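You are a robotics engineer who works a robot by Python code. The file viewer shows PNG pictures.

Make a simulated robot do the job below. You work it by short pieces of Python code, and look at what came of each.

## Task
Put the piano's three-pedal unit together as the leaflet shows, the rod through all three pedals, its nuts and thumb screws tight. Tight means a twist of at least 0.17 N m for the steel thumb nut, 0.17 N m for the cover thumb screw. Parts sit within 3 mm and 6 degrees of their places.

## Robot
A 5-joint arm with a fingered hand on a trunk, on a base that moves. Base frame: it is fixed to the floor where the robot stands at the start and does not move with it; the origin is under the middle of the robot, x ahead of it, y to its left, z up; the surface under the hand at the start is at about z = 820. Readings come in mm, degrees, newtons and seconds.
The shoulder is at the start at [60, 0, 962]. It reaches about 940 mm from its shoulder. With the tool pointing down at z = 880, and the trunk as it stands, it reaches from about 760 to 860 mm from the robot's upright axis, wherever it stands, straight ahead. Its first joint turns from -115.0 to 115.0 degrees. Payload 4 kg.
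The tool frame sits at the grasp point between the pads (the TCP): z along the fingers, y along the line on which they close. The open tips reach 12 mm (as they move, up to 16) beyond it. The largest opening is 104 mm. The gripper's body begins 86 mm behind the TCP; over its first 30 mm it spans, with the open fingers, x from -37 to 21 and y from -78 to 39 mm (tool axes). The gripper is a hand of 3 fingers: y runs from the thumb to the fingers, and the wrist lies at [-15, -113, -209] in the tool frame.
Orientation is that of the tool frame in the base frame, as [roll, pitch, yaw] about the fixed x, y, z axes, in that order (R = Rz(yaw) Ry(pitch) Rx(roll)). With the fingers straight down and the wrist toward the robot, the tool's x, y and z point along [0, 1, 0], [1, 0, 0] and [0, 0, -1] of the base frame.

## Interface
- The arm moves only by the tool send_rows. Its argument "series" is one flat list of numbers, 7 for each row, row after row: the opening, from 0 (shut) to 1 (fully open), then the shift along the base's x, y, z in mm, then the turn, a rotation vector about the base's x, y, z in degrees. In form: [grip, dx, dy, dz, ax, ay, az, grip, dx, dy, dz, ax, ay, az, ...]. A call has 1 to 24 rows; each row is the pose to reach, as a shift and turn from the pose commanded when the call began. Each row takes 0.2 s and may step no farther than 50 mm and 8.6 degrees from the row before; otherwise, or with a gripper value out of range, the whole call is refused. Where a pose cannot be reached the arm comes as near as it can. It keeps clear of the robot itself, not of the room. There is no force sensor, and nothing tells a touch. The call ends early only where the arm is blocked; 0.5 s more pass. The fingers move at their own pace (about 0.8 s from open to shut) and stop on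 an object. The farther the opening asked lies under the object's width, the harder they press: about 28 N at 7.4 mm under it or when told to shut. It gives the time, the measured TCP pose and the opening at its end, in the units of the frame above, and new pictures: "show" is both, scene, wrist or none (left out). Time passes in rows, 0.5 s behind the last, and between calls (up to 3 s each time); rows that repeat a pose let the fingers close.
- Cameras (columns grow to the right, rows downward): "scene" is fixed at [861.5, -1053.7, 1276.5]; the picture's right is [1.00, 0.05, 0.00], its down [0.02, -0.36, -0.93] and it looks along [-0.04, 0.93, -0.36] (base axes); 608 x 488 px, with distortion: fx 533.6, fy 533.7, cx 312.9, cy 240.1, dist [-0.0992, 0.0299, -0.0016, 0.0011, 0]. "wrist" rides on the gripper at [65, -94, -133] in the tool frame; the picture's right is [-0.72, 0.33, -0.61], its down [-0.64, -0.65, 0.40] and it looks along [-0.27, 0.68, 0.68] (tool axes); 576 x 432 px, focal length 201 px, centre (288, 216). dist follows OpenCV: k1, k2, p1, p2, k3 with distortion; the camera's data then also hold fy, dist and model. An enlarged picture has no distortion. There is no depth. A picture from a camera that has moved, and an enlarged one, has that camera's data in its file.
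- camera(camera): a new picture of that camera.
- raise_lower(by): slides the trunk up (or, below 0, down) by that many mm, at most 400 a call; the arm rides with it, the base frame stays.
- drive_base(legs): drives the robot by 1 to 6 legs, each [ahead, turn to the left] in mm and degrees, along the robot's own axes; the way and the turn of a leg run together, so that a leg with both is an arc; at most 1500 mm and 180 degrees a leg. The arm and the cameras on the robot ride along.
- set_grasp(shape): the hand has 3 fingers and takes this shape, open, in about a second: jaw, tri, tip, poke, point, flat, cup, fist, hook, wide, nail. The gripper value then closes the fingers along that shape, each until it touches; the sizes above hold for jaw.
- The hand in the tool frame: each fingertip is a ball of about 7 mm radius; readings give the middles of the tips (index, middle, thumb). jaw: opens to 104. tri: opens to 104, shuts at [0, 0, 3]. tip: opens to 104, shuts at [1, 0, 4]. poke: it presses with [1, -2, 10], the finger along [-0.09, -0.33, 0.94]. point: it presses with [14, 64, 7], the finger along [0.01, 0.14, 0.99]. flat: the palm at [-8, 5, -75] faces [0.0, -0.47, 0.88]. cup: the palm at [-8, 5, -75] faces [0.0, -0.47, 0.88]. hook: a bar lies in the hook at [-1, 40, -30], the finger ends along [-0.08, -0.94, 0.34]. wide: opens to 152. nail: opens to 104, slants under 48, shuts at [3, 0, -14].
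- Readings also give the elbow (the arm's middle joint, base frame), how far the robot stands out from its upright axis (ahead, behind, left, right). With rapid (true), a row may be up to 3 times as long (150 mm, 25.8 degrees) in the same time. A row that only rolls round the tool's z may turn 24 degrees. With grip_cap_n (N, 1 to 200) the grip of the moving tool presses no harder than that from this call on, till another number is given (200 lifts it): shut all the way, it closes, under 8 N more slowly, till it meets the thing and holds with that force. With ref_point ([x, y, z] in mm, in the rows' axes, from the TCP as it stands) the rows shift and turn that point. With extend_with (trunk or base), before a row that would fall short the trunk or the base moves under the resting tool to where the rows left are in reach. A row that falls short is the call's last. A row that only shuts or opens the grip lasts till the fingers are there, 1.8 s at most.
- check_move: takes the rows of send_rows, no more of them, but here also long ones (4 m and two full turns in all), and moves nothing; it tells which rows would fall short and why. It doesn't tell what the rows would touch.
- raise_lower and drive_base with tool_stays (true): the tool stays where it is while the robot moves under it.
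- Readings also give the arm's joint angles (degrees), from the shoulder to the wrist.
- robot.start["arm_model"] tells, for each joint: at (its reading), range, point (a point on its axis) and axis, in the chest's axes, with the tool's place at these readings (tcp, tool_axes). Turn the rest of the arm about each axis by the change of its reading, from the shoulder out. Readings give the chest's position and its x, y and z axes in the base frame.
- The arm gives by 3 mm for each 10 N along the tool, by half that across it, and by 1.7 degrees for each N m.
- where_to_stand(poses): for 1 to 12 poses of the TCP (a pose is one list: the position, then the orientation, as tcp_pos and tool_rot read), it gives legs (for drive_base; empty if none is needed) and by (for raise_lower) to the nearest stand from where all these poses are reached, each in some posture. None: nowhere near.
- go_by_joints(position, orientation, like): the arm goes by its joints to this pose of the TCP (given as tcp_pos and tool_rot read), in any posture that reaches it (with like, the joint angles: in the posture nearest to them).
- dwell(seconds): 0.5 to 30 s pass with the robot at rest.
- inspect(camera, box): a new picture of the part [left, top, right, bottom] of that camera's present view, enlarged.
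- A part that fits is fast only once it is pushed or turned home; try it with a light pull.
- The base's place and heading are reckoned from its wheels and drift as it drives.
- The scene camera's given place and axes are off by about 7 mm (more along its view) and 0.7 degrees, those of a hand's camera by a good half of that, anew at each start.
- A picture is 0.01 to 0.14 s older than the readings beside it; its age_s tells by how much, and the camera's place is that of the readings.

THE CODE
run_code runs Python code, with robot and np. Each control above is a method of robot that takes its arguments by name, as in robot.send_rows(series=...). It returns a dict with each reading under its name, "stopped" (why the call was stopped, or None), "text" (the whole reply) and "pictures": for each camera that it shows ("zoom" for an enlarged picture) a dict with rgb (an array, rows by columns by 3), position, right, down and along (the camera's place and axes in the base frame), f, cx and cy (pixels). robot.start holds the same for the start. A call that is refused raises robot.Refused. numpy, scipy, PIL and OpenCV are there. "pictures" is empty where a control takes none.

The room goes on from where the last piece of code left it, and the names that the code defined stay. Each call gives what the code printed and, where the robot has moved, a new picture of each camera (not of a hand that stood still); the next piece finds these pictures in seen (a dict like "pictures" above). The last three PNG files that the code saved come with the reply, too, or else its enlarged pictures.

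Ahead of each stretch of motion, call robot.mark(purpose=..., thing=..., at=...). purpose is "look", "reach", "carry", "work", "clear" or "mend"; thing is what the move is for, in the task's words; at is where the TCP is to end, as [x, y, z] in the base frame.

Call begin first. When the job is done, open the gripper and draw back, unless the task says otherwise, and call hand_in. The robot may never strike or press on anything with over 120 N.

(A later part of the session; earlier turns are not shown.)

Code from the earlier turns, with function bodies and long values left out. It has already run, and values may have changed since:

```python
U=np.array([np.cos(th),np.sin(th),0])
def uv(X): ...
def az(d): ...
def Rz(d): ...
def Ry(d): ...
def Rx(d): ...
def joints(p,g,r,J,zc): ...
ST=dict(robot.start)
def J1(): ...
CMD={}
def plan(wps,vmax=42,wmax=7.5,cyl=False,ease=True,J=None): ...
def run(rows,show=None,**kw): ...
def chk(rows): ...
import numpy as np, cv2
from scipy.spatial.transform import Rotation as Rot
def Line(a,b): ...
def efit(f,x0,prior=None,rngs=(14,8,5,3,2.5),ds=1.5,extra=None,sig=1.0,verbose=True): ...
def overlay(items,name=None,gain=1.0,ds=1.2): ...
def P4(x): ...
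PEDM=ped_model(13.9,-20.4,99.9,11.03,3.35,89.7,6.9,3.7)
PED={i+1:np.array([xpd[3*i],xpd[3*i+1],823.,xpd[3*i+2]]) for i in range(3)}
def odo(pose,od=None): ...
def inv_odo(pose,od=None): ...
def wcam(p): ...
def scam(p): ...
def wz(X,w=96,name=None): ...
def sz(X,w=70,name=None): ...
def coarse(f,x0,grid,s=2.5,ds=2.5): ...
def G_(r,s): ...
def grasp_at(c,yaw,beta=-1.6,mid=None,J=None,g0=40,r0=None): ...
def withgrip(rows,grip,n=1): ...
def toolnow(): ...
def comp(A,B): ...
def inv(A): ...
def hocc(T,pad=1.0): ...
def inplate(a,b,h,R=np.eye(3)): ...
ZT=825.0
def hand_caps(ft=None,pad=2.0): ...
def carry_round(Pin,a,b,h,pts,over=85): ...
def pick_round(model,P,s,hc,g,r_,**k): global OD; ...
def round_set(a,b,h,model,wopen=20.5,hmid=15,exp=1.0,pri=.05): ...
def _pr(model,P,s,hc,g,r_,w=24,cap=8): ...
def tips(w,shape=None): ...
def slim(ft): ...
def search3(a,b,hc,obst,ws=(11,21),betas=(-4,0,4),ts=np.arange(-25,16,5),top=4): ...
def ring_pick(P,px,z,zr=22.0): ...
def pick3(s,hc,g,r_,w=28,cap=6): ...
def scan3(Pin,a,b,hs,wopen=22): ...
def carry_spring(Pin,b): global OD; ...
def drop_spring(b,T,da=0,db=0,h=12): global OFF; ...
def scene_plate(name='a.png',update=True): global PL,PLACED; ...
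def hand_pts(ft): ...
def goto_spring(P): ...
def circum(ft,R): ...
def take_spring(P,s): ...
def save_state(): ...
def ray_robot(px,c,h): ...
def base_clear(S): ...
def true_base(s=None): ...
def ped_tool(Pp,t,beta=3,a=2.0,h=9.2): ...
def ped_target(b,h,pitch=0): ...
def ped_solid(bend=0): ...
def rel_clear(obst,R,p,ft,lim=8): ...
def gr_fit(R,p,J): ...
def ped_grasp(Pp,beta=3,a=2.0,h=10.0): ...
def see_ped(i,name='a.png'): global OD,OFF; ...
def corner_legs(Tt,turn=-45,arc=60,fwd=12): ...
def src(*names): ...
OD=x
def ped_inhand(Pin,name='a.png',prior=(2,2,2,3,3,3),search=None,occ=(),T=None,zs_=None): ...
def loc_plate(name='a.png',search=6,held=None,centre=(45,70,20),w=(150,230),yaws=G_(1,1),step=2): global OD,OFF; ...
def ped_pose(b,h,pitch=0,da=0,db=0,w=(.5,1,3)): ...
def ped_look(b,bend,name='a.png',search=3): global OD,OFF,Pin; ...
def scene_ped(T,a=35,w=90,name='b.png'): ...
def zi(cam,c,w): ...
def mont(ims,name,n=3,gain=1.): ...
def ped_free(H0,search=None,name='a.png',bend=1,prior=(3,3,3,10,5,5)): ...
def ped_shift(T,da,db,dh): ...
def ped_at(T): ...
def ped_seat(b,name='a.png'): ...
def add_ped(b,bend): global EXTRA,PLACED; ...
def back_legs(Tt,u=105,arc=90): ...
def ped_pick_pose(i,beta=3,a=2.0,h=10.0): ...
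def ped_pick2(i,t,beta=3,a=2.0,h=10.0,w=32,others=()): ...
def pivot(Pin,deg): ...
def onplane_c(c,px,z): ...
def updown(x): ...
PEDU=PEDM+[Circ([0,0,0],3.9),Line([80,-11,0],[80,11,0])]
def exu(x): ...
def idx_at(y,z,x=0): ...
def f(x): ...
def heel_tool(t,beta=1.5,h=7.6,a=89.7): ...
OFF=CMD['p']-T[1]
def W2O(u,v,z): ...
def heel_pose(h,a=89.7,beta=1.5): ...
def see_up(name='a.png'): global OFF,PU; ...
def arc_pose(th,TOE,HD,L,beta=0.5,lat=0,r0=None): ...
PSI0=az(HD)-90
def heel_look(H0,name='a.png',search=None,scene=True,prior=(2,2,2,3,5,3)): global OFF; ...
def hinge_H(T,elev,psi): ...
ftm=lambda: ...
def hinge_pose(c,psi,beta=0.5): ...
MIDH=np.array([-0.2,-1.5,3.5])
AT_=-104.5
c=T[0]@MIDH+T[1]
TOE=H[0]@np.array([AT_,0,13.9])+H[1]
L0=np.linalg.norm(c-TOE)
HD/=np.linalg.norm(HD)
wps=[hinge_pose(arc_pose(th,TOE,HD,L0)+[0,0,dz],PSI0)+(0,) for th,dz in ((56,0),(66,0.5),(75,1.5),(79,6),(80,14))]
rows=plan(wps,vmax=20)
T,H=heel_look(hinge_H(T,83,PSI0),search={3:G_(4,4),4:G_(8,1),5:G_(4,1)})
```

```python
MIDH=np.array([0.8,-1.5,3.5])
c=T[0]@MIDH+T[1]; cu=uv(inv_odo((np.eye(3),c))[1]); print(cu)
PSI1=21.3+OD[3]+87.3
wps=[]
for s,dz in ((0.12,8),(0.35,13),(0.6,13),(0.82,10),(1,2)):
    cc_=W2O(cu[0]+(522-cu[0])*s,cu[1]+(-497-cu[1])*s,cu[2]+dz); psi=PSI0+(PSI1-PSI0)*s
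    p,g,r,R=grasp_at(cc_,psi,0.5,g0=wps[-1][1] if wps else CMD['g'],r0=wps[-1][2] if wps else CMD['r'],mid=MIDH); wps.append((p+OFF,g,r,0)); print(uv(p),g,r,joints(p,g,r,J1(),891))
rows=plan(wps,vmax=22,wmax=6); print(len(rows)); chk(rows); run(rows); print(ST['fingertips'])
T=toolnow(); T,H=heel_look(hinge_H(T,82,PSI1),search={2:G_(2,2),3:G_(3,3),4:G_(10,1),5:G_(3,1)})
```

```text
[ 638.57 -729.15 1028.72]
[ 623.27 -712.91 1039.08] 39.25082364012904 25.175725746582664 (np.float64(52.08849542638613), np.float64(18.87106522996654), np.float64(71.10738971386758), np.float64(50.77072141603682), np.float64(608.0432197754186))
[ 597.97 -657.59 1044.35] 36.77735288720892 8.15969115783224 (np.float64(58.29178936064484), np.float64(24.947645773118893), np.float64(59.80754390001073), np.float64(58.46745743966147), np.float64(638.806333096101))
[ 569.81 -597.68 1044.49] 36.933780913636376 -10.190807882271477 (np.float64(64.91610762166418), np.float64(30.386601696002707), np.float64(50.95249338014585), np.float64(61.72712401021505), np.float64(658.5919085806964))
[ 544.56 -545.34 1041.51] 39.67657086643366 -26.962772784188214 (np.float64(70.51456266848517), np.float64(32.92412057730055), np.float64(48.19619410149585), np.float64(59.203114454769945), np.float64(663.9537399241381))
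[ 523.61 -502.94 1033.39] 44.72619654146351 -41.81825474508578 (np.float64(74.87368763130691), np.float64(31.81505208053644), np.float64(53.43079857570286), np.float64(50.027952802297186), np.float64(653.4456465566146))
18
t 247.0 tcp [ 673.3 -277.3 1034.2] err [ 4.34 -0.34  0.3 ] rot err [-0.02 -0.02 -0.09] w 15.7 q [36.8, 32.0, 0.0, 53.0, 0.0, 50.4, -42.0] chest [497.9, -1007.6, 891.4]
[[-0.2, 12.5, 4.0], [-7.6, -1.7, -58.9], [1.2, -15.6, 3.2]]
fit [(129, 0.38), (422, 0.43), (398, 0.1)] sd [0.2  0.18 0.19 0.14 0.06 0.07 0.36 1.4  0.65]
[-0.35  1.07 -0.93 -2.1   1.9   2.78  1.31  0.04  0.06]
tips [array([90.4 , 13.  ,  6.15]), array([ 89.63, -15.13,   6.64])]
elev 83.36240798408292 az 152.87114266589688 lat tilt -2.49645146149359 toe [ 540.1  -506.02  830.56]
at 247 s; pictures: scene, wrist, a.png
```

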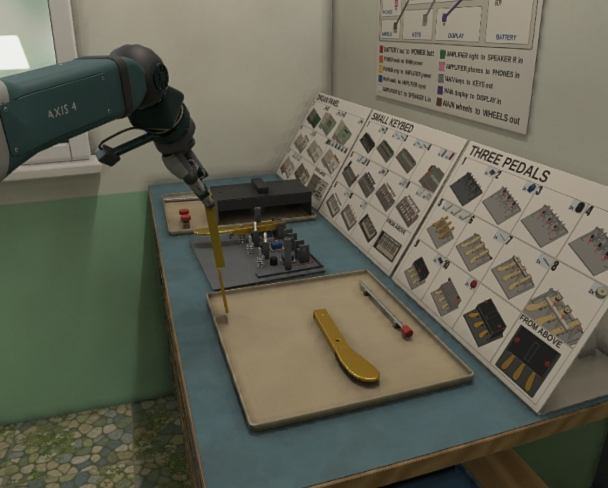

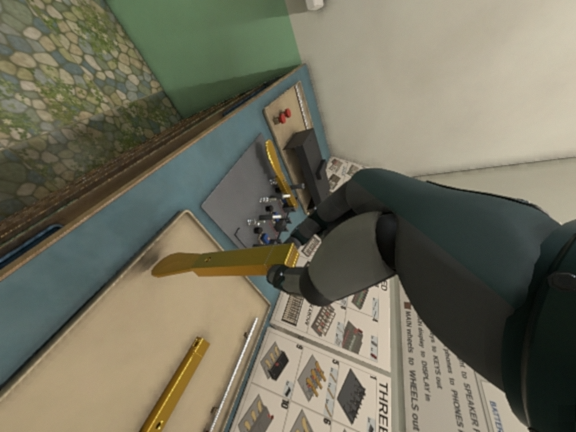

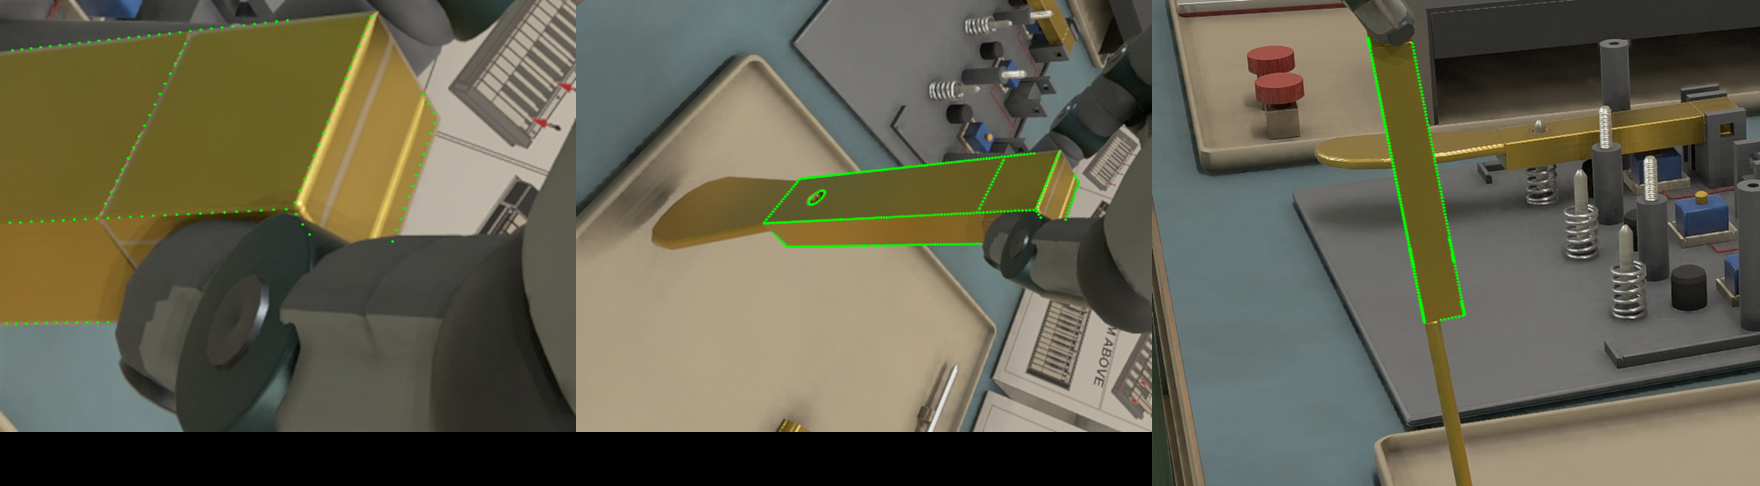

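```python
tipw=inv_odo((H[0],H[0]@[-104.5,0,11]+H[1]))[1]; print(uv(tipw))
z1=sz(tipw,24); z2=wz(H[0]@[-104.5,0,11]+H[1],40)
TM=[Line([a,-3,11.4],[a,3,11.4]) for a in (-100,-102,-104,-106,-108,-110)]+[Line([-100,0,8.9],[-110,0,8.9]),Line([-100,0,13.9],[-110,0,13.9])]
overlay([(scam(z1),TM,inv_odo(H,OD+[1.3,0,0,0]),[]),(wcam(z2),TM,H,[])],'a.png',ds=.3)
```

```text
[ 538.83 -505.59  837.96]
at 247 s; pictures: a.png
```

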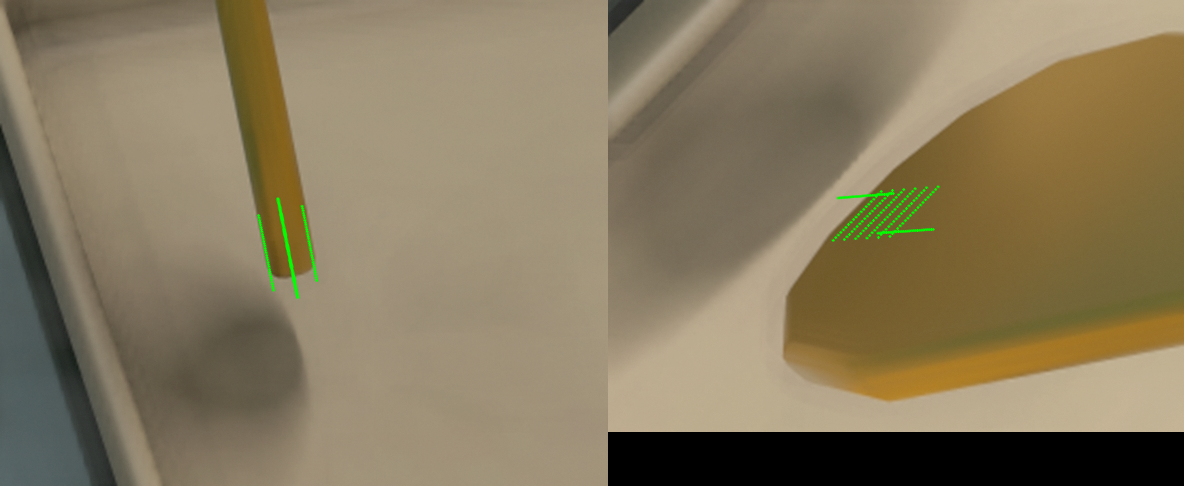

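```python
AT_=-106.0
c=T[0]@MIDH+T[1]; TOE=H[0]@np.array([AT_,0,11.4])+H[1]; L0=np.linalg.norm(c-TOE); ztray=ZT+OD[2]; print(TOE[2]-ztray,L0)
HD=Rz(PSI1-90)@np.array([1.,0,0]); off=(c-TOE); lat=off-HD*(off@HD); lat[2]=0; Lp=np.sqrt(L0**2-lat@lat); print(off@HD,lat)
TOE[2]=ztray-1.0
th_now=np.degrees(np.arccos((off@HD)/Lp)); print(th_now)
def lay(th,dz=0):
    cc_=arc_pose(th,TOE,HD,Lp,lat=lat*np.sin(np.radians(th))**2)+[0,0,dz]; p,g,r,R=grasp_at(cc_,PSI1,0.5,g0=CMD['g'],r0=CMD['r'],mid=MIDH); return (p+OFF,g,r,0)
rows=plan([lay(th_now)],vmax=6)
wps=[lay(th) for th in (90,85,78,70)]
sv=dict(CMD); run(rows); rows=plan(wps,vmax=12); run(rows); print(ST['fingertips'])
T=toolnow(); T,H=heel_look(hinge_H(T,180-69,PSI1),search={2:G_(2,2),3:G_(3,3),4:G_(6,1),5:G_(3,1)})
print('tip',uv(inv_odo((H[0],H[0]@[AT_,0,11.4]+H[1]))[1]))
```

```text
11.422986225724912 196.05548782200563
-16.01580520654504 [-2.39  7.81  0.  ]
94.68980332958178
t 248.3 tcp [ 670.  -279.1 1023.3] err [ 1.02 -2.08  1.82] rot err [-0.1   0.23 -0.14] w 15.7 q [36.7, 31.3, 0.0, 56.2, 0.0, 47.8, -41.8] chest [497.8, -1007.8, 891.4]
t 250.5 tcp [ 748.9 -255.  1010.4] err [ 0.67 -1.34  0.2 ] rot err [ 0.13  0.15 -0.17] w 17.4 q [41.7, 39.3, 0.0, 46.9, 0.0, 45.4, -49.2] chest [497.8, -1007.9, 891.4]
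[[-0.1, 14.1, 4.4], [-8.5, -3.2, -56.3], [-1.4, -15.7, 1.9]]
fit [(100, 0.64), (434, 0.28), (361, 0.44)] sd [0.05 0.14 0.21 0.2  0.08 0.07 0.26 1.36 0.62]
[-0.38  0.69 -1.74 -0.7  -2.33  2.47  1.19 -0.79  0.07]
tips [array([89.34, 14.24,  6.76]), array([ 90.79, -15.65,   7.67])]
elev 71.15608816099996 az 5.01892342196152 lat tilt -2.5649117455892982 toe [ 536.9  -503.77  817.44]
tip [ 537.98 -503.55  823.41]
at 250 s; pictures: scene, wrist, a.png
```

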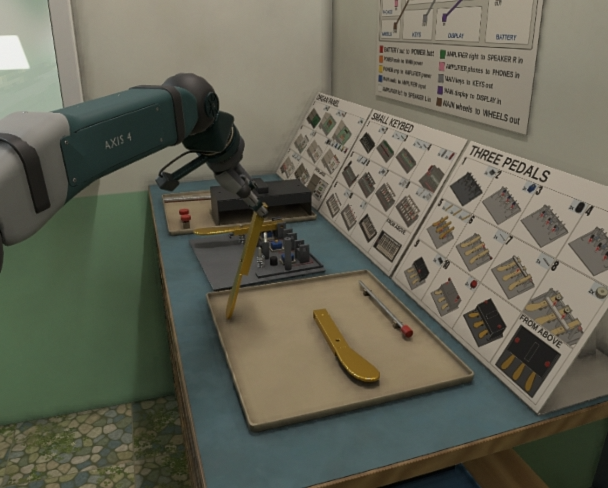

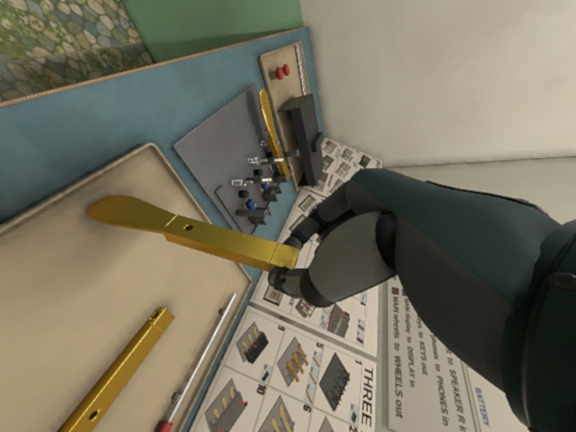

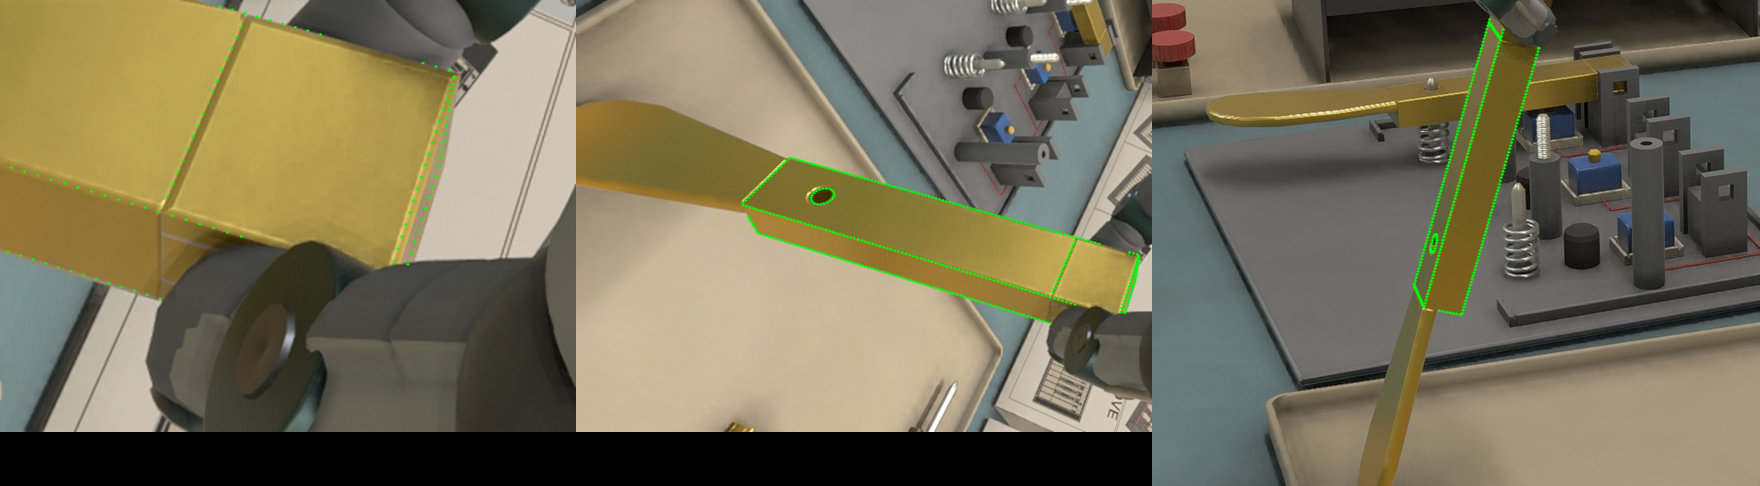

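```python
c=T[0]@MIDH+T[1]; TOE=H[0]@np.array([AT_,0,8.9])+H[1]; L0=np.linalg.norm(c-TOE); print(TOE[2]-ztray,L0)
off=(c-TOE); lat=off-HD*(off@HD); lat[2]=0; Lp=np.sqrt(L0**2-lat@lat); print(off@HD,lat); TOE[2]=ztray+0.3
def lay(th,dz=0):
    cc_=arc_pose(th,TOE,HD,Lp,lat=lat*(0.5+0.5*np.sin(np.radians(th))**2))+[0,0,dz]; p,g,r,R=grasp_at(cc_,PSI1,1.5,g0=CMD['g'],r0=CMD['r'],mid=MIDH); return (p+OFF,g,r,0)
wps=[lay(th) for th in (62,52,42,32,22,14,8,5)]
for w_ in wps: print(uv(w_[0]),w_[1:3],joints(w_[0],w_[1],w_[2],J1(),891))
rows=plan(wps,vmax=22); print(len(rows)); chk(rows)
```

```text
-2.3910400983207865 194.59773729578293
63.27237059387418 [-2.07  6.76  0.  ]
[ 632.8  -510.91 1000.64] (np.float64(48.483839805851375), np.float64(-51.44302715423946)) (np.float64(68.36880043572044), np.float64(44.42825450086884), np.float64(39.4647234454452), np.float64(47.62318224783459), np.float64(678.3913377680284))
[ 660.97 -513.57  982.12] (np.float64(50.00813921301881), np.float64(-53.88965907705573)) (np.float64(66.83400414869858), np.float64(47.41618099239017), np.float64(37.989582795169824), np.float64(44.5860969994212), np.float64(680.4439325915625))
[ 685.53 -516.01  958.94] (np.float64(51.43162877602882), np.float64(-56.01665896054161)) (np.float64(65.54407352031517), np.float64(49.99770323646729), np.float64(37.879773557851465), np.float64(40.69089442965243), np.float64(680.592224583792))
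[ 705.72 -518.1   931.81] (np.float64(52.67563589185572), np.float64(-57.76838905063226)) (np.float64(64.51540345413383), np.float64(52.22574610359562), np.float64(38.897087851526805), np.float64(36.20153015302185), np.float64(679.1944966644957))
[ 720.96 -519.73  901.56] (np.float64(53.661642407508175), np.float64(-59.094237168248284)) (np.float64(63.758462693763356), np.float64(54.195549562343636), np.float64(40.70428798847436), np.float64(31.438520041673826), np.float64(676.5796457557342))
[ 729.25 -520.64  875.73] (np.float64(54.21732848474187), np.float64(-59.81920057350974)) (np.float64(63.352850983379774), np.float64(55.6302854436179), np.float64(42.52277431152277), np.float64(27.629611760117456), np.float64(673.7787025656895))
[ 733.09 -521.07  855.74] (np.float64(54.47941235132321), np.float64(-60.155867947447874)) (np.float64(63.166539096829744), np.float64(56.62931433741696), np.float64(44.03882005006123), np.float64(24.85245326119859), np.float64(671.3139413508572))
[ 734.24 -521.19  845.62] (np.float64(54.55776469365852), np.float64(-60.25588184201784)) (np.float64(63.11144567929277), np.float64(57.10230464494918), np.float64(44.83700434783298), np.float64(23.502926313559307), np.float64(669.9690480681021))
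12
at 250 s; pictures: scene, wrist
```

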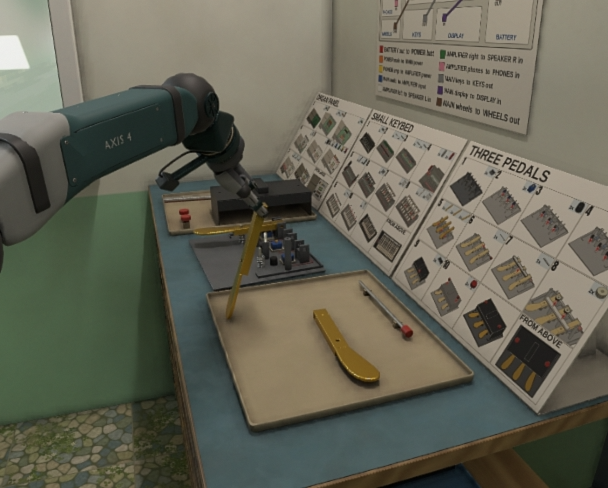

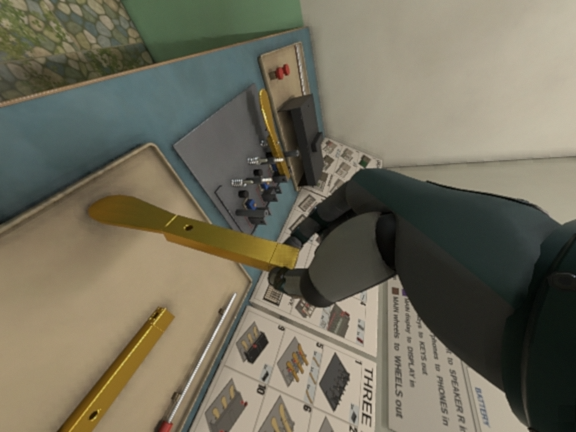

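```python
TOE=H[0]@np.array([-104,0,8.9])+H[1]; L0=np.linalg.norm(c-TOE); print(TOE[2]-ztray,L0)
off=(c-TOE); lat=off-HD*(off@HD); lat[2]=0; Lp=np.sqrt(L0**2-lat@lat); TOE[2]=ztray+0.3
wps=[lay(th) for th in (62,52,42,32,22,14,8,3.6)]
rows=plan(wps,vmax=20); run(rows); print(ST['fingertips'])
T=toolnow(); T,H=heel_look(hinge_H(T,180-2.5,PSI1),search={2:G_(2,2),3:G_(3,3),4:G_(2,1),5:G_(3,1)},scene=False)
print('hole',uv(inv_odo(H)[1]),'heel',uv(inv_odo((H[0],H[0]@[90,0,0]+H[1]))[1]))
```

```text
-0.49823610691748854 192.59781560488221
t 254.1 tcp [ 874.3 -219.1  840.2] err [ 1.85  0.04 -0.56] rot err [ 0.07 -0.16 -0.01] w 17.8 q [48.6, 57.0, 0.0, 46.1, 0.0, 22.3, -60.3] chest [497.9, -1007.8, 891.4]
[[0.9, 12.0, 2.9], [-7.7, -2.5, -59.4], [0.2, -15.9, 1.7]]
fit [(114, 0.28), (336, 0.44)] sd [0.13 0.1  0.06 0.14 0.09 0.15 2.   2.   1.  ]
[ 0.16  0.13 -0.69 -3.64 -0.99  0.77  0.    0.    0.  ]
tips [array([89.85, 13.88,  6.02]), array([ 89.21, -14.05,   6.36])]
elev 3.461261903739546 az -1.900439124058068 lat tilt -3.678283830965124 toe [ 531.24 -502.74  830.1 ]
hole [ 643.58 -507.14  826.4 ] heel [ 733.37 -510.12  831.83]
at 254 s; pictures: scene, wrist, a.png
```

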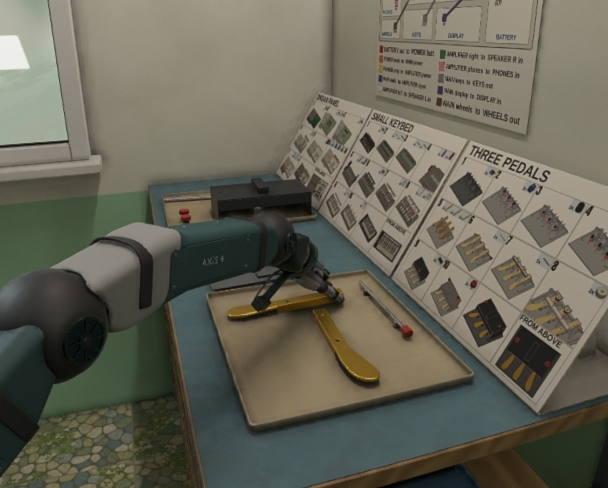

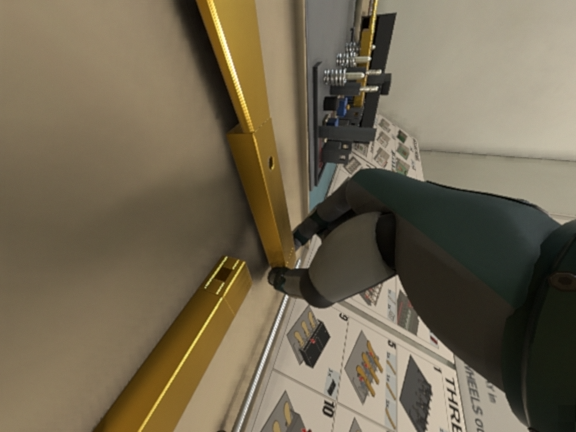

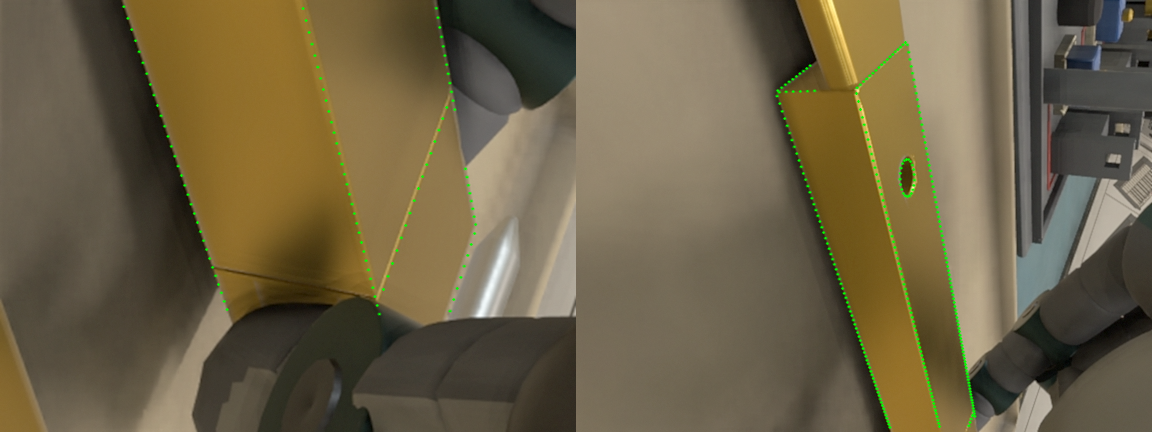

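```python
g,r=CMD['g'],CMD['r']; p0=CMD['p']+[0,0,-3.0]
run(withgrip(plan([(p0,g,r,0)]),0.3,2))
T=toolnow(); OFF=CMD['p']-T[1]
Hm=inv_odo(H); x0=np.r_[Hm[1][:2],ZT,az(Hm[0][:,0])]
zs_=[wz(odo(P4(x0))[0]@np.array([a,0,7.])+odo(P4(x0))[1],w_) for a,w_ in ((60,110),(0,160))]
f=lambda x:[(wcam(z),PEDM,odo(P4(x)),[hocc(T,0.5)]) for z in zs_]
x=efit(f,x0,prior=np.array([3,3,1,2]),rngs=(12,8,5,3,2.5)); print(x,uv(x[:3]),x[3]-21.3); overlay(f(x),'a.png'); PED[2]=np.r_[x[:2],ZT,x[3]]
p,g1,r1,R=ped_pick_pose(3,0,2.0,10.3); print(p,g1,r1,np.degrees(np.arccos(-R[2,2])))
robot.mark(purpose='reach',thing='right pedal',at=[float(x) for x in p])
rows=plan([(p0+[0,0,30],g,r,0.31),((p0+p)/2+[0,0,70],37,0,0.31),(p+[0,0,42]+OFF,g1-3,r1-6,0.31),(p+[0,0,26]+OFF,g1,r1,0.31)]); print(len(rows),[(round(q[1][2]),round(q[3]),round(q[4])) for q in rows]); chk(rows)
```

```text
t 255.6 tcp [ 874.9 -219.3  838.2] err [ 2.45 -0.16  0.44] rot err [ 0.03 -0.28 -0.19] w 35.0 q [48.7, 57.1, 0.0, 46.2, 0.0, 21.9, -60.3] chest [497.8, -1007.8, 891.4]
fit [(199, 0.45), (167, 0.57)] sd [0.06 0.14 0.07 0.07]
[ 784.79 -237.27  824.38   19.29] [ 644.99 -506.14  824.38] -2.0077287712754703
[ 873.68 -370.27  836.97] 48.28136142564874 47.791362339295276 33.56461627757295
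19 [(858, 54, -60), (883, 53, -56), (891, 50, -50), (896, 48, -43), (899, 45, -37), (902, 43, -30), (904, 41, -24), (905, 40, -18), (907, 38, -11), (907, 37, -5), (907, 37, 2), (906, 37, 8), (904, 38, 15), (900, 39, 21), (895, 41, 27), (889, 43, 34), (882, 45, 40), (872, 47, 45), (864, 48, 48)]
at 256 s; pictures: scene, wrist, a.png
```

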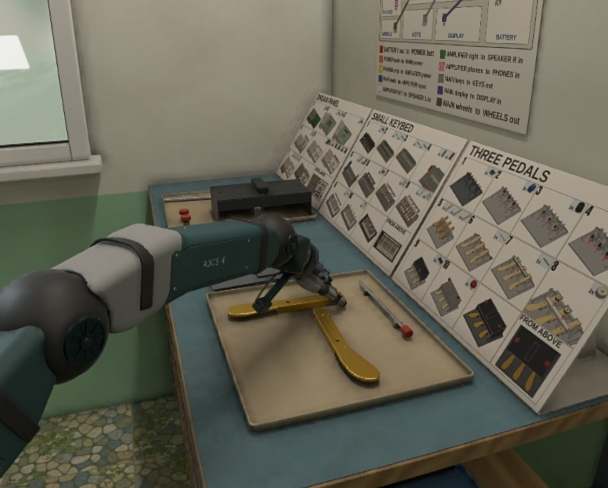

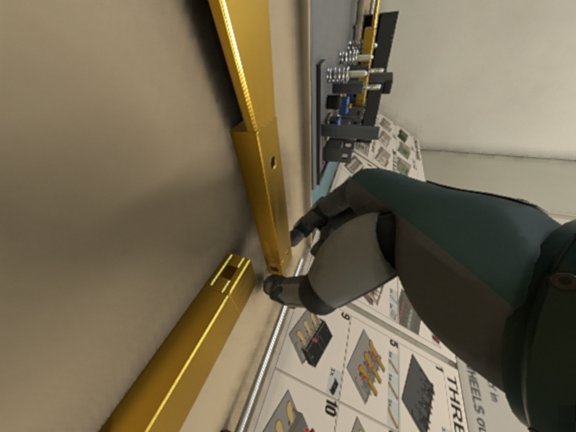

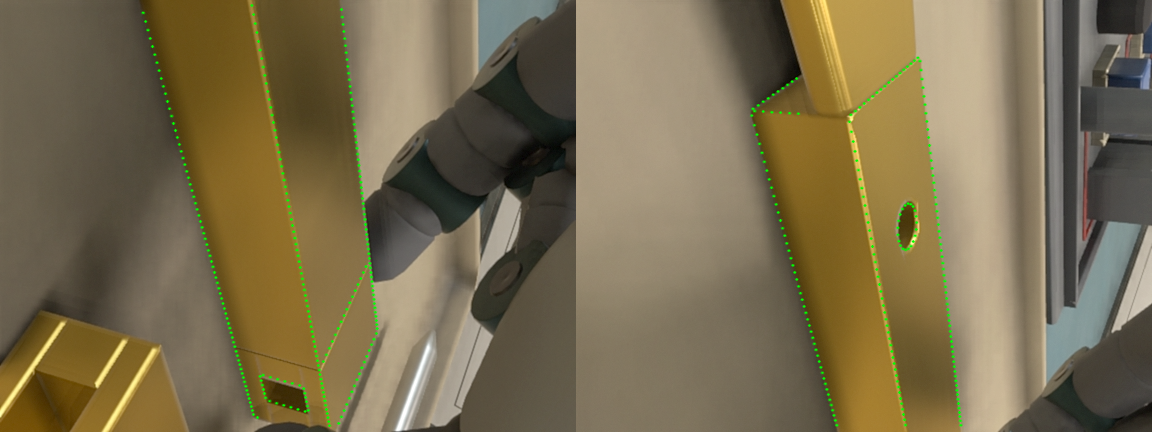

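```python
run(rows)
T=see_ped(3); Tl=comp(inv(odo(P4(PED[3]))),T); print([Tl[0]@np.array(t)+Tl[1] for t in ST['fingertips']])
```

```text
STOPPED clock: 257.8
tcp_pos: [874.2, -257.4, 900.9]
tool_rot: [177.8, 20.6, 173.9]
width: 28.8
shape: tip
fingertips: [[0.0, 21.5, 5.7], [-8.2, -3.7, -46.8], [0.2, -24.5, 3.1]]
joint angles: [51.1, 66.1, 0.0, 12.7, 0.0, 57.6, -30.6]
elbow: [637.9, -667.6, 993.9]
out of reach, approached as far as the arm can: row 7 (row 7: the arm is stretched; short by 7.0 mm and 7.0 degrees)
joints allow a turn about the tool's z of: [0.0, 0.0]
trunk travel left (down, up): [-405.0, 585.0]
robot x, y, heading: [499.5, -1006.8, 111.6]
stands out: [612.0, 286.0, 326.0, 655.0]
chest position: [497.8, -1007.2, 890.7]
chest axes: [[-0.3684, 0.9297, 0.0], [-0.9297, -0.3684, 0.0001], [0.0001, 0.0001, 1.0]]
fit [(139, 0.22), (110, 0.11)] sd [0.21 0.19 0.28 0.05]
OD [ 8.62 -9.08 -0.72 -1.53] [ 0.31 -0.66  0.06  0.02] OFF [ 1.75 -1.94 -0.28]
[array([130.09, -41.64,  72.39]), array([108.9 , -21.52, 123.43]), array([ 87.76, -23.45,  73.  ])]
at 258 s; pictures: scene, wrist, a.png
```

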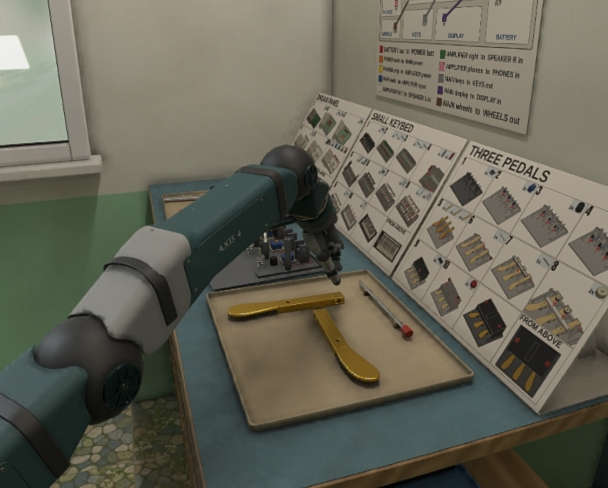

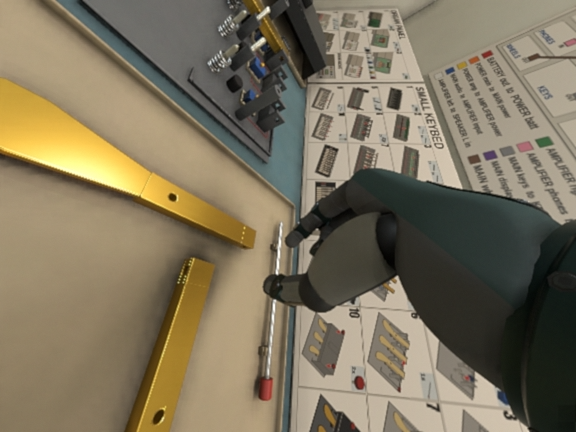

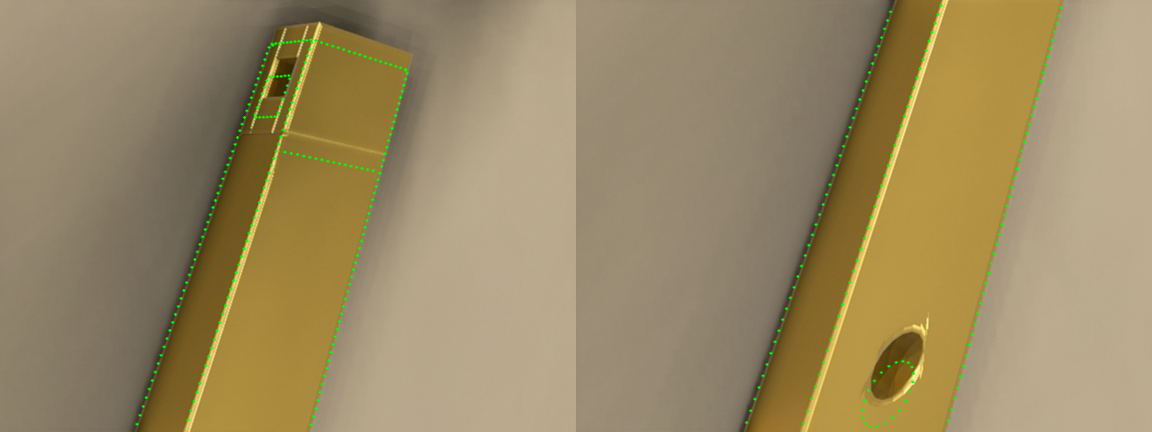

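```python
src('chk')
def reach_ok(rows,J=None,zc=None):
    J=J1() if J is None else J; zc=ST['chest position'][2] if zc is None else zc
    Q=[joints(q[1],q[3],q[4],J,zc) for q in rows]; d=[q[4] for q in Q]; print('wrist dist',round(min(d)),round(max(d)),'q2',[round(f(q[1] for q in Q if q[1] is not None)) for f in (min,max)],'q4max',round(max(q[2] for q in Q if q[2] is not None)),'q6',[round(f(q[3] for q in Q if q[3] is not None)) for f in (min,max)]); return max(d)<690
def see_ped(i,name='a.png',search=5):
    global OD,OFF
    T=toolnow(); OFF=CMD['p']-T[1]; Pp=odo(P4(PED[i])); zs_=[wz(Pp[0]@np.array([a,0,7.])+Pp[1],130) for a in (70,0)]
    f=lambda x:[(wcam(z),PEDM,odo(P4(PED[i]),x),[hocc(T,0.5)]) for z in zs_]
    x=coarse(f,OD,{0:G_(search,1),1:G_(search,1)},s=2) if search else OD
    x=efit(f,x,prior=np.array([4,4,1,1]),rngs=(10,6,4,2.5)); print('OD',x,x-OD,'OFF',OFF); OD=x; overlay(f(x),name); return T
T=see_ped(3)
p,g1,r1,R=ped_pick_pose(3,0,2.0,10.3); CMD['grip']=0.31
rows=plan([((CMD['p']+p)/2*[1,1,0]+[0,0,890]-U*12,39,5,0.31),(p+[0,0,26]+OFF,g1,r1,0.31)]); print(len(rows)); 
if reach_ok(rows):
    run(rows); T=see_ped(3,search=2); Tl=comp(inv(odo(P4(PED[3]))),T); print([Tl[0]@np.array(t)+Tl[1] for t in ST['fingertips']])
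```

```text
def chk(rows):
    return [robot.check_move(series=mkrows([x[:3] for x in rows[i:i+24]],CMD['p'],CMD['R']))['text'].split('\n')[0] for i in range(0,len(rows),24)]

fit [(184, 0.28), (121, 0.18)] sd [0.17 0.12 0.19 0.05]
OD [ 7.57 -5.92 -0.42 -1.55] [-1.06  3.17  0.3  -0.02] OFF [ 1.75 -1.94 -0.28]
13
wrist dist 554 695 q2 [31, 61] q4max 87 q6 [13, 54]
at 258 s; pictures: a.png
```

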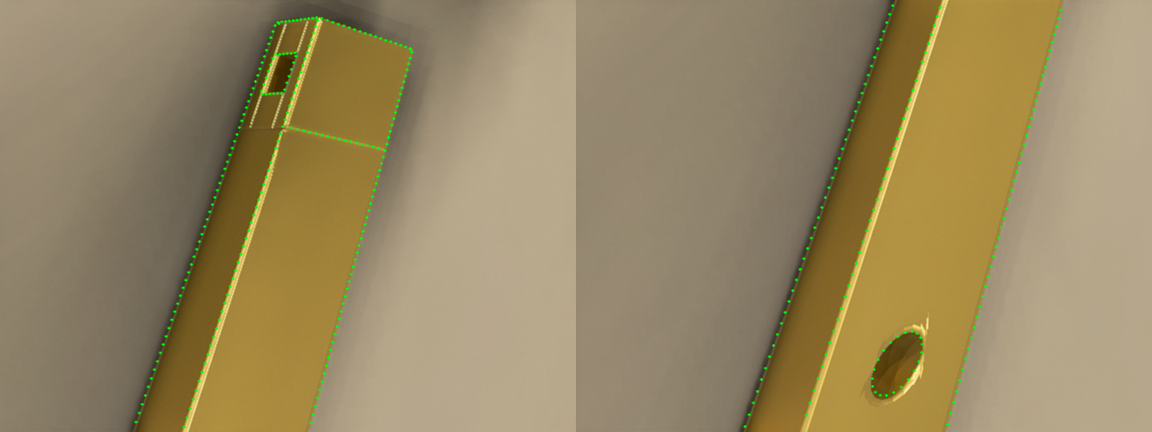

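```python
d=(p-CMD['p'])*[1,1,0]
rows=plan([(CMD['p']+d*.25,CMD['g']-.5,CMD['r']+6,0.31),(CMD['p']+d*.65+[0,0,-10],40,10,0.31),(p+[0,0,26]+OFF,g1,r1,0.31)]); print(len(rows),chk(rows)); reach_ok(rows)
if 'short' not in ' '.join(chk(rows)):
    run(rows); T=see_ped(3,search=2); Tl=comp(inv(odo(P4(PED[3]))),T); print([Tl[0]@np.array(t)+Tl[1] for t in ST['fingertips']])
```

```text
13 ['every row is in reach']
wrist dist 554 685 q2 [31, 55] q4max 87 q6 [13, 48]
t 260.9 tcp [ 873.8 -368.9  864. ] err [-0.89  0.8   0.97] rot err [-0.1   0.14  0.01] w 28.8 q [58.9, 30.9, 0.0, 87.3, 0.0, 13.5, 48.1] chest [498.7, -1007.4, 891.4]
fit [(223, 0.27), (137, 0.23)] sd [0.19 0.23 0.31 0.07]
OD [ 8.56 -8.37 -0.72 -1.42] [ 0.99 -2.46 -0.3   0.13] OFF [ 0.6  -1.28  0.5 ]
[array([  4.17, -22.23,  33.47]), array([-31.76,   3.03,  72.58]), array([ 3.08, 23.77, 35.85])]
at 261 s; pictures: scene, wrist, a.png
```

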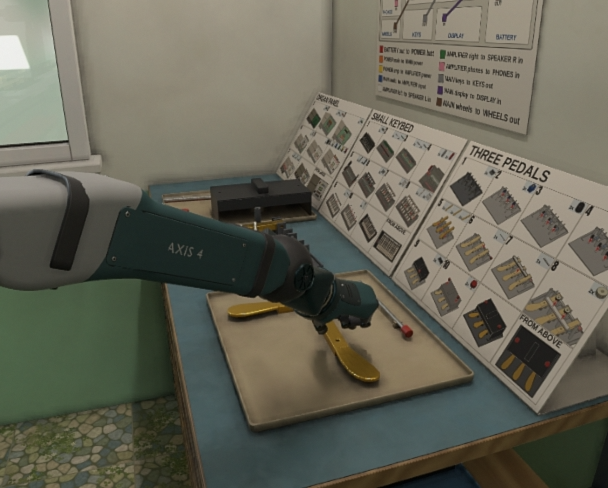

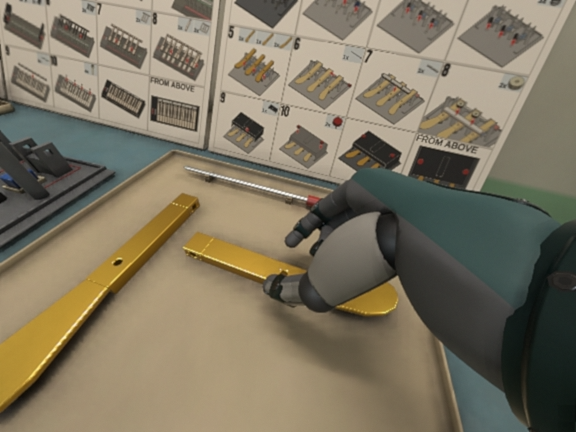

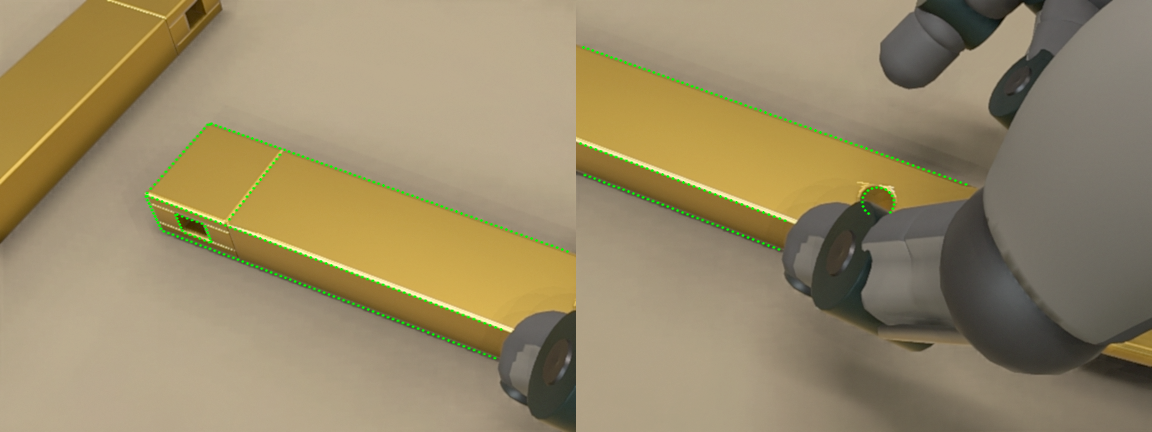

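```python
p,g,r,R=ped_pick_pose(3,-0.7,2.0,10.4)
run(plan([(p+OFF,g,r,0.31)],vmax=11))
T=see_ped(3,search=0); Tl=comp(inv(odo(P4(PED[3]))),T); print([Tl[0]@np.array(t)+Tl[1] for t in ST['fingertips']])
```

```text
t 262.1 tcp [ 874.4 -370.3  837.6] err [-0.59  0.95 -0.02] rot err [-0.35  0.45 -0.15] w 28.8 q [59.0, 32.4, 0.0, 89.4, 0.0, 9.6, 47.8] chest [498.6, -1007.4, 891.4]
fit [(239, 0.3), (170, 0.26)] sd [0.17 0.16 0.18 0.05]
OD [ 8.06 -7.3  -1.55 -1.51] [-0.5   1.08 -0.82 -0.09] OFF [ 1.8  -0.43  0.11]
[array([  1.09, -21.26,   9.44]), array([-34.9 ,   4.23,  48.34]), array([-0.11, 24.75, 11.44])]
at 262 s; pictures: scene, wrist, a.png
```

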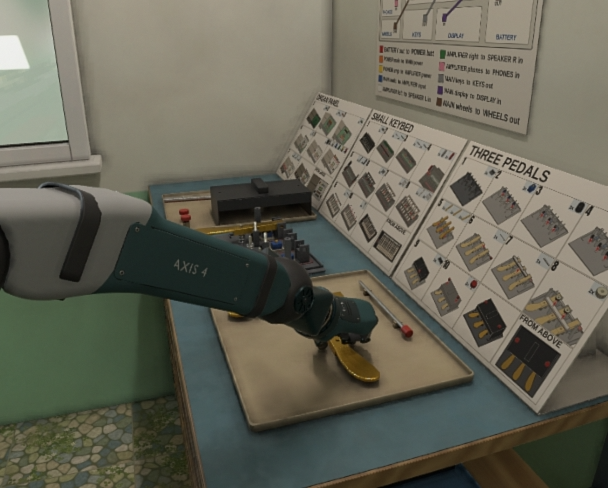

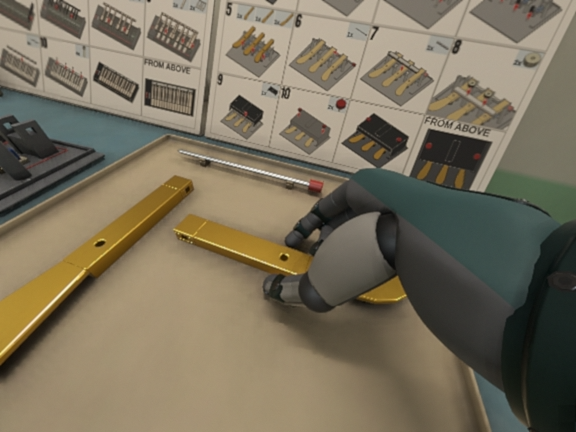

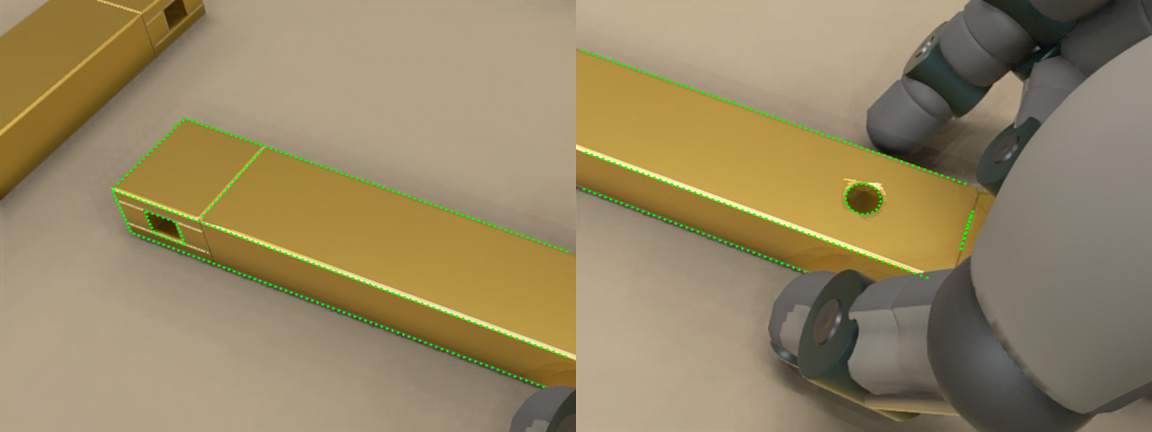

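```python
Pp=odo(P4(PED[3])); p1=CMD['p']+Pp[0]@np.array([1.5,-0.8,-0.4])
rows=plan([(p1,g,r,0.31)]); rows=withgrip(rows,0,3)
run(rows,grip_cap_n=9); print(ST['fingertips'])
T=toolnow(); Pin=comp(inv(T),Pp); print(Rot.from_matrix(Pin[0]).as_euler('xyz',degrees=True))
robot.mark(purpose='carry',thing='right pedal',at=[float(x) for x in inplate(0,-72,35)[1]])
run(plan([(p1+Pp[0]@np.array([5,0,25]),g,r,0)],vmax=9)); print(ST['fingertips'])
T,Pin=ped_inhand(pivot(Pin,-14),search={2:G_(2,1),3:G_(4,2),4:G_(6,2),5:G_(4,1)}); print(Pin[1],Rot.from_matrix(Pin[0]).as_euler('xyz',degrees=True))
```

```text
t 264.0 tcp [ 875.  -370.5  838.5] err [-0.33 -0.92  1.28] rot err [-0.25  0.48 -0.2 ] w 15.5 q [59.0, 32.6, 0.0, 89.1, 0.0, 9.6, 47.8] chest [498.7, -1007.4, 891.4]
[[0.5, 14.2, 3.3], [-9.1, -3.8, -55.5], [0.4, -18.3, 2.7]]
[-179.64  -33.71   -0.15]
t 265.3 tcp [ 873.4 -363.9  862.1] err [-0.51  0.89 -0.12] rot err [ 0.13  0.25 -0.16] w 15.5 q [58.6, 31.4, 0.0, 86.9, 0.0, 12.8, 48.0] chest [498.7, -1007.3, 891.4]
[[0.5, 14.2, 3.3], [-8.6, -3.7, -59.4], [0.4, -18.3, 2.7]]
fit [(234, 0.09), (148, 0.05)] sd [0.14 0.19 0.28 0.22 0.16 0.11]
in hand change [-2.11  0.73 -0.86 -0.16  0.88  1.65]
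tips on pedal [array([  1.39, -16.22,  11.05]), array([ 1.89, 16.29, 11.32])]
[-9.02 -1.98  9.17] [-177.89  -48.55   -2.69]
at 265 s; pictures: scene, wrist, a.png
```

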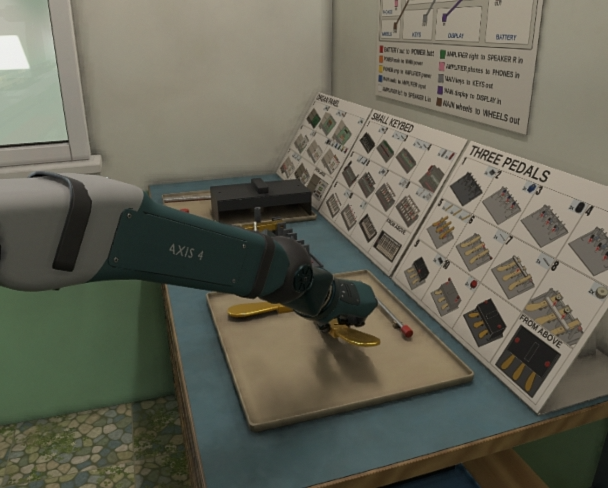

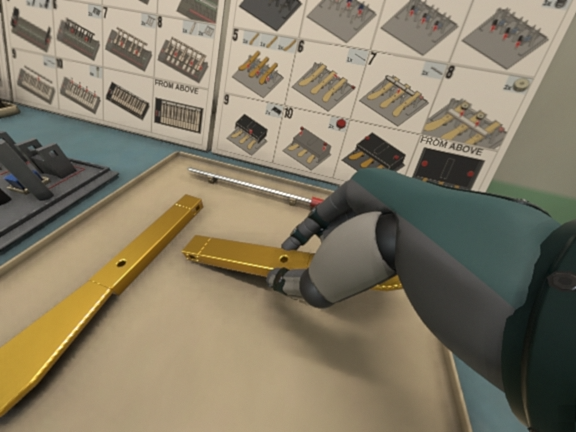

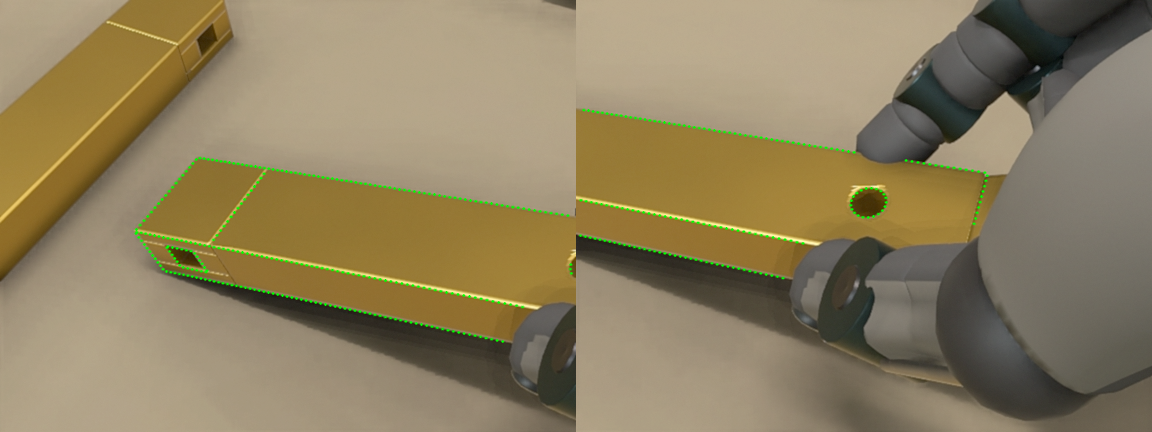

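```python
rows=plan([(CMD['p']+Pp[0]@np.array([4,0,22]),g,r,0)],vmax=8); rows=withgrip(rows,0,3)
run(rows); print(ST['fingertips'])
T,Pin=ped_inhand(pivot(Pin,-6),search={2:G_(2,1),3:G_(4,2),4:G_(6,2),5:G_(4,1)}); print(Pin[1],Rot.from_matrix(Pin[0]).as_euler('xyz',degrees=True))
H=inv_odo(comp(T,Pin)); print('heel',uv(H[0]@[100,0,0]+H[1]))
```

```text
t 266.8 tcp [ 871.5 -359.5  884.5] err [-1.28  1.45  0.28] rot err [-0.06  0.19 -0.21] w 14.7 q [58.4, 30.5, 0.0, 84.4, 0.0, 16.1, 47.8] chest [498.8, -1007.3, 891.4]
[[0.5, 14.2, 3.3], [-8.6, -3.7, -59.4], [2.0, -18.5, 2.8]]
fit [(241, 0.11), (156, 0.13)] sd [0.18 0.2  0.27 0.22 0.13 0.1 ]
in hand change [-0.14  0.31 -0.15  1.31  3.73 -1.53]
tips on pedal [array([  1.21, -16.23,  11.66]), array([ 1.74, 16.49, 12.43])]
[-9.78 -2.29  8.12] [-178.17  -58.33   -0.57]
heel [ 685.33 -553.36  832.92]
at 267 s; pictures: scene, wrist, a.png
```

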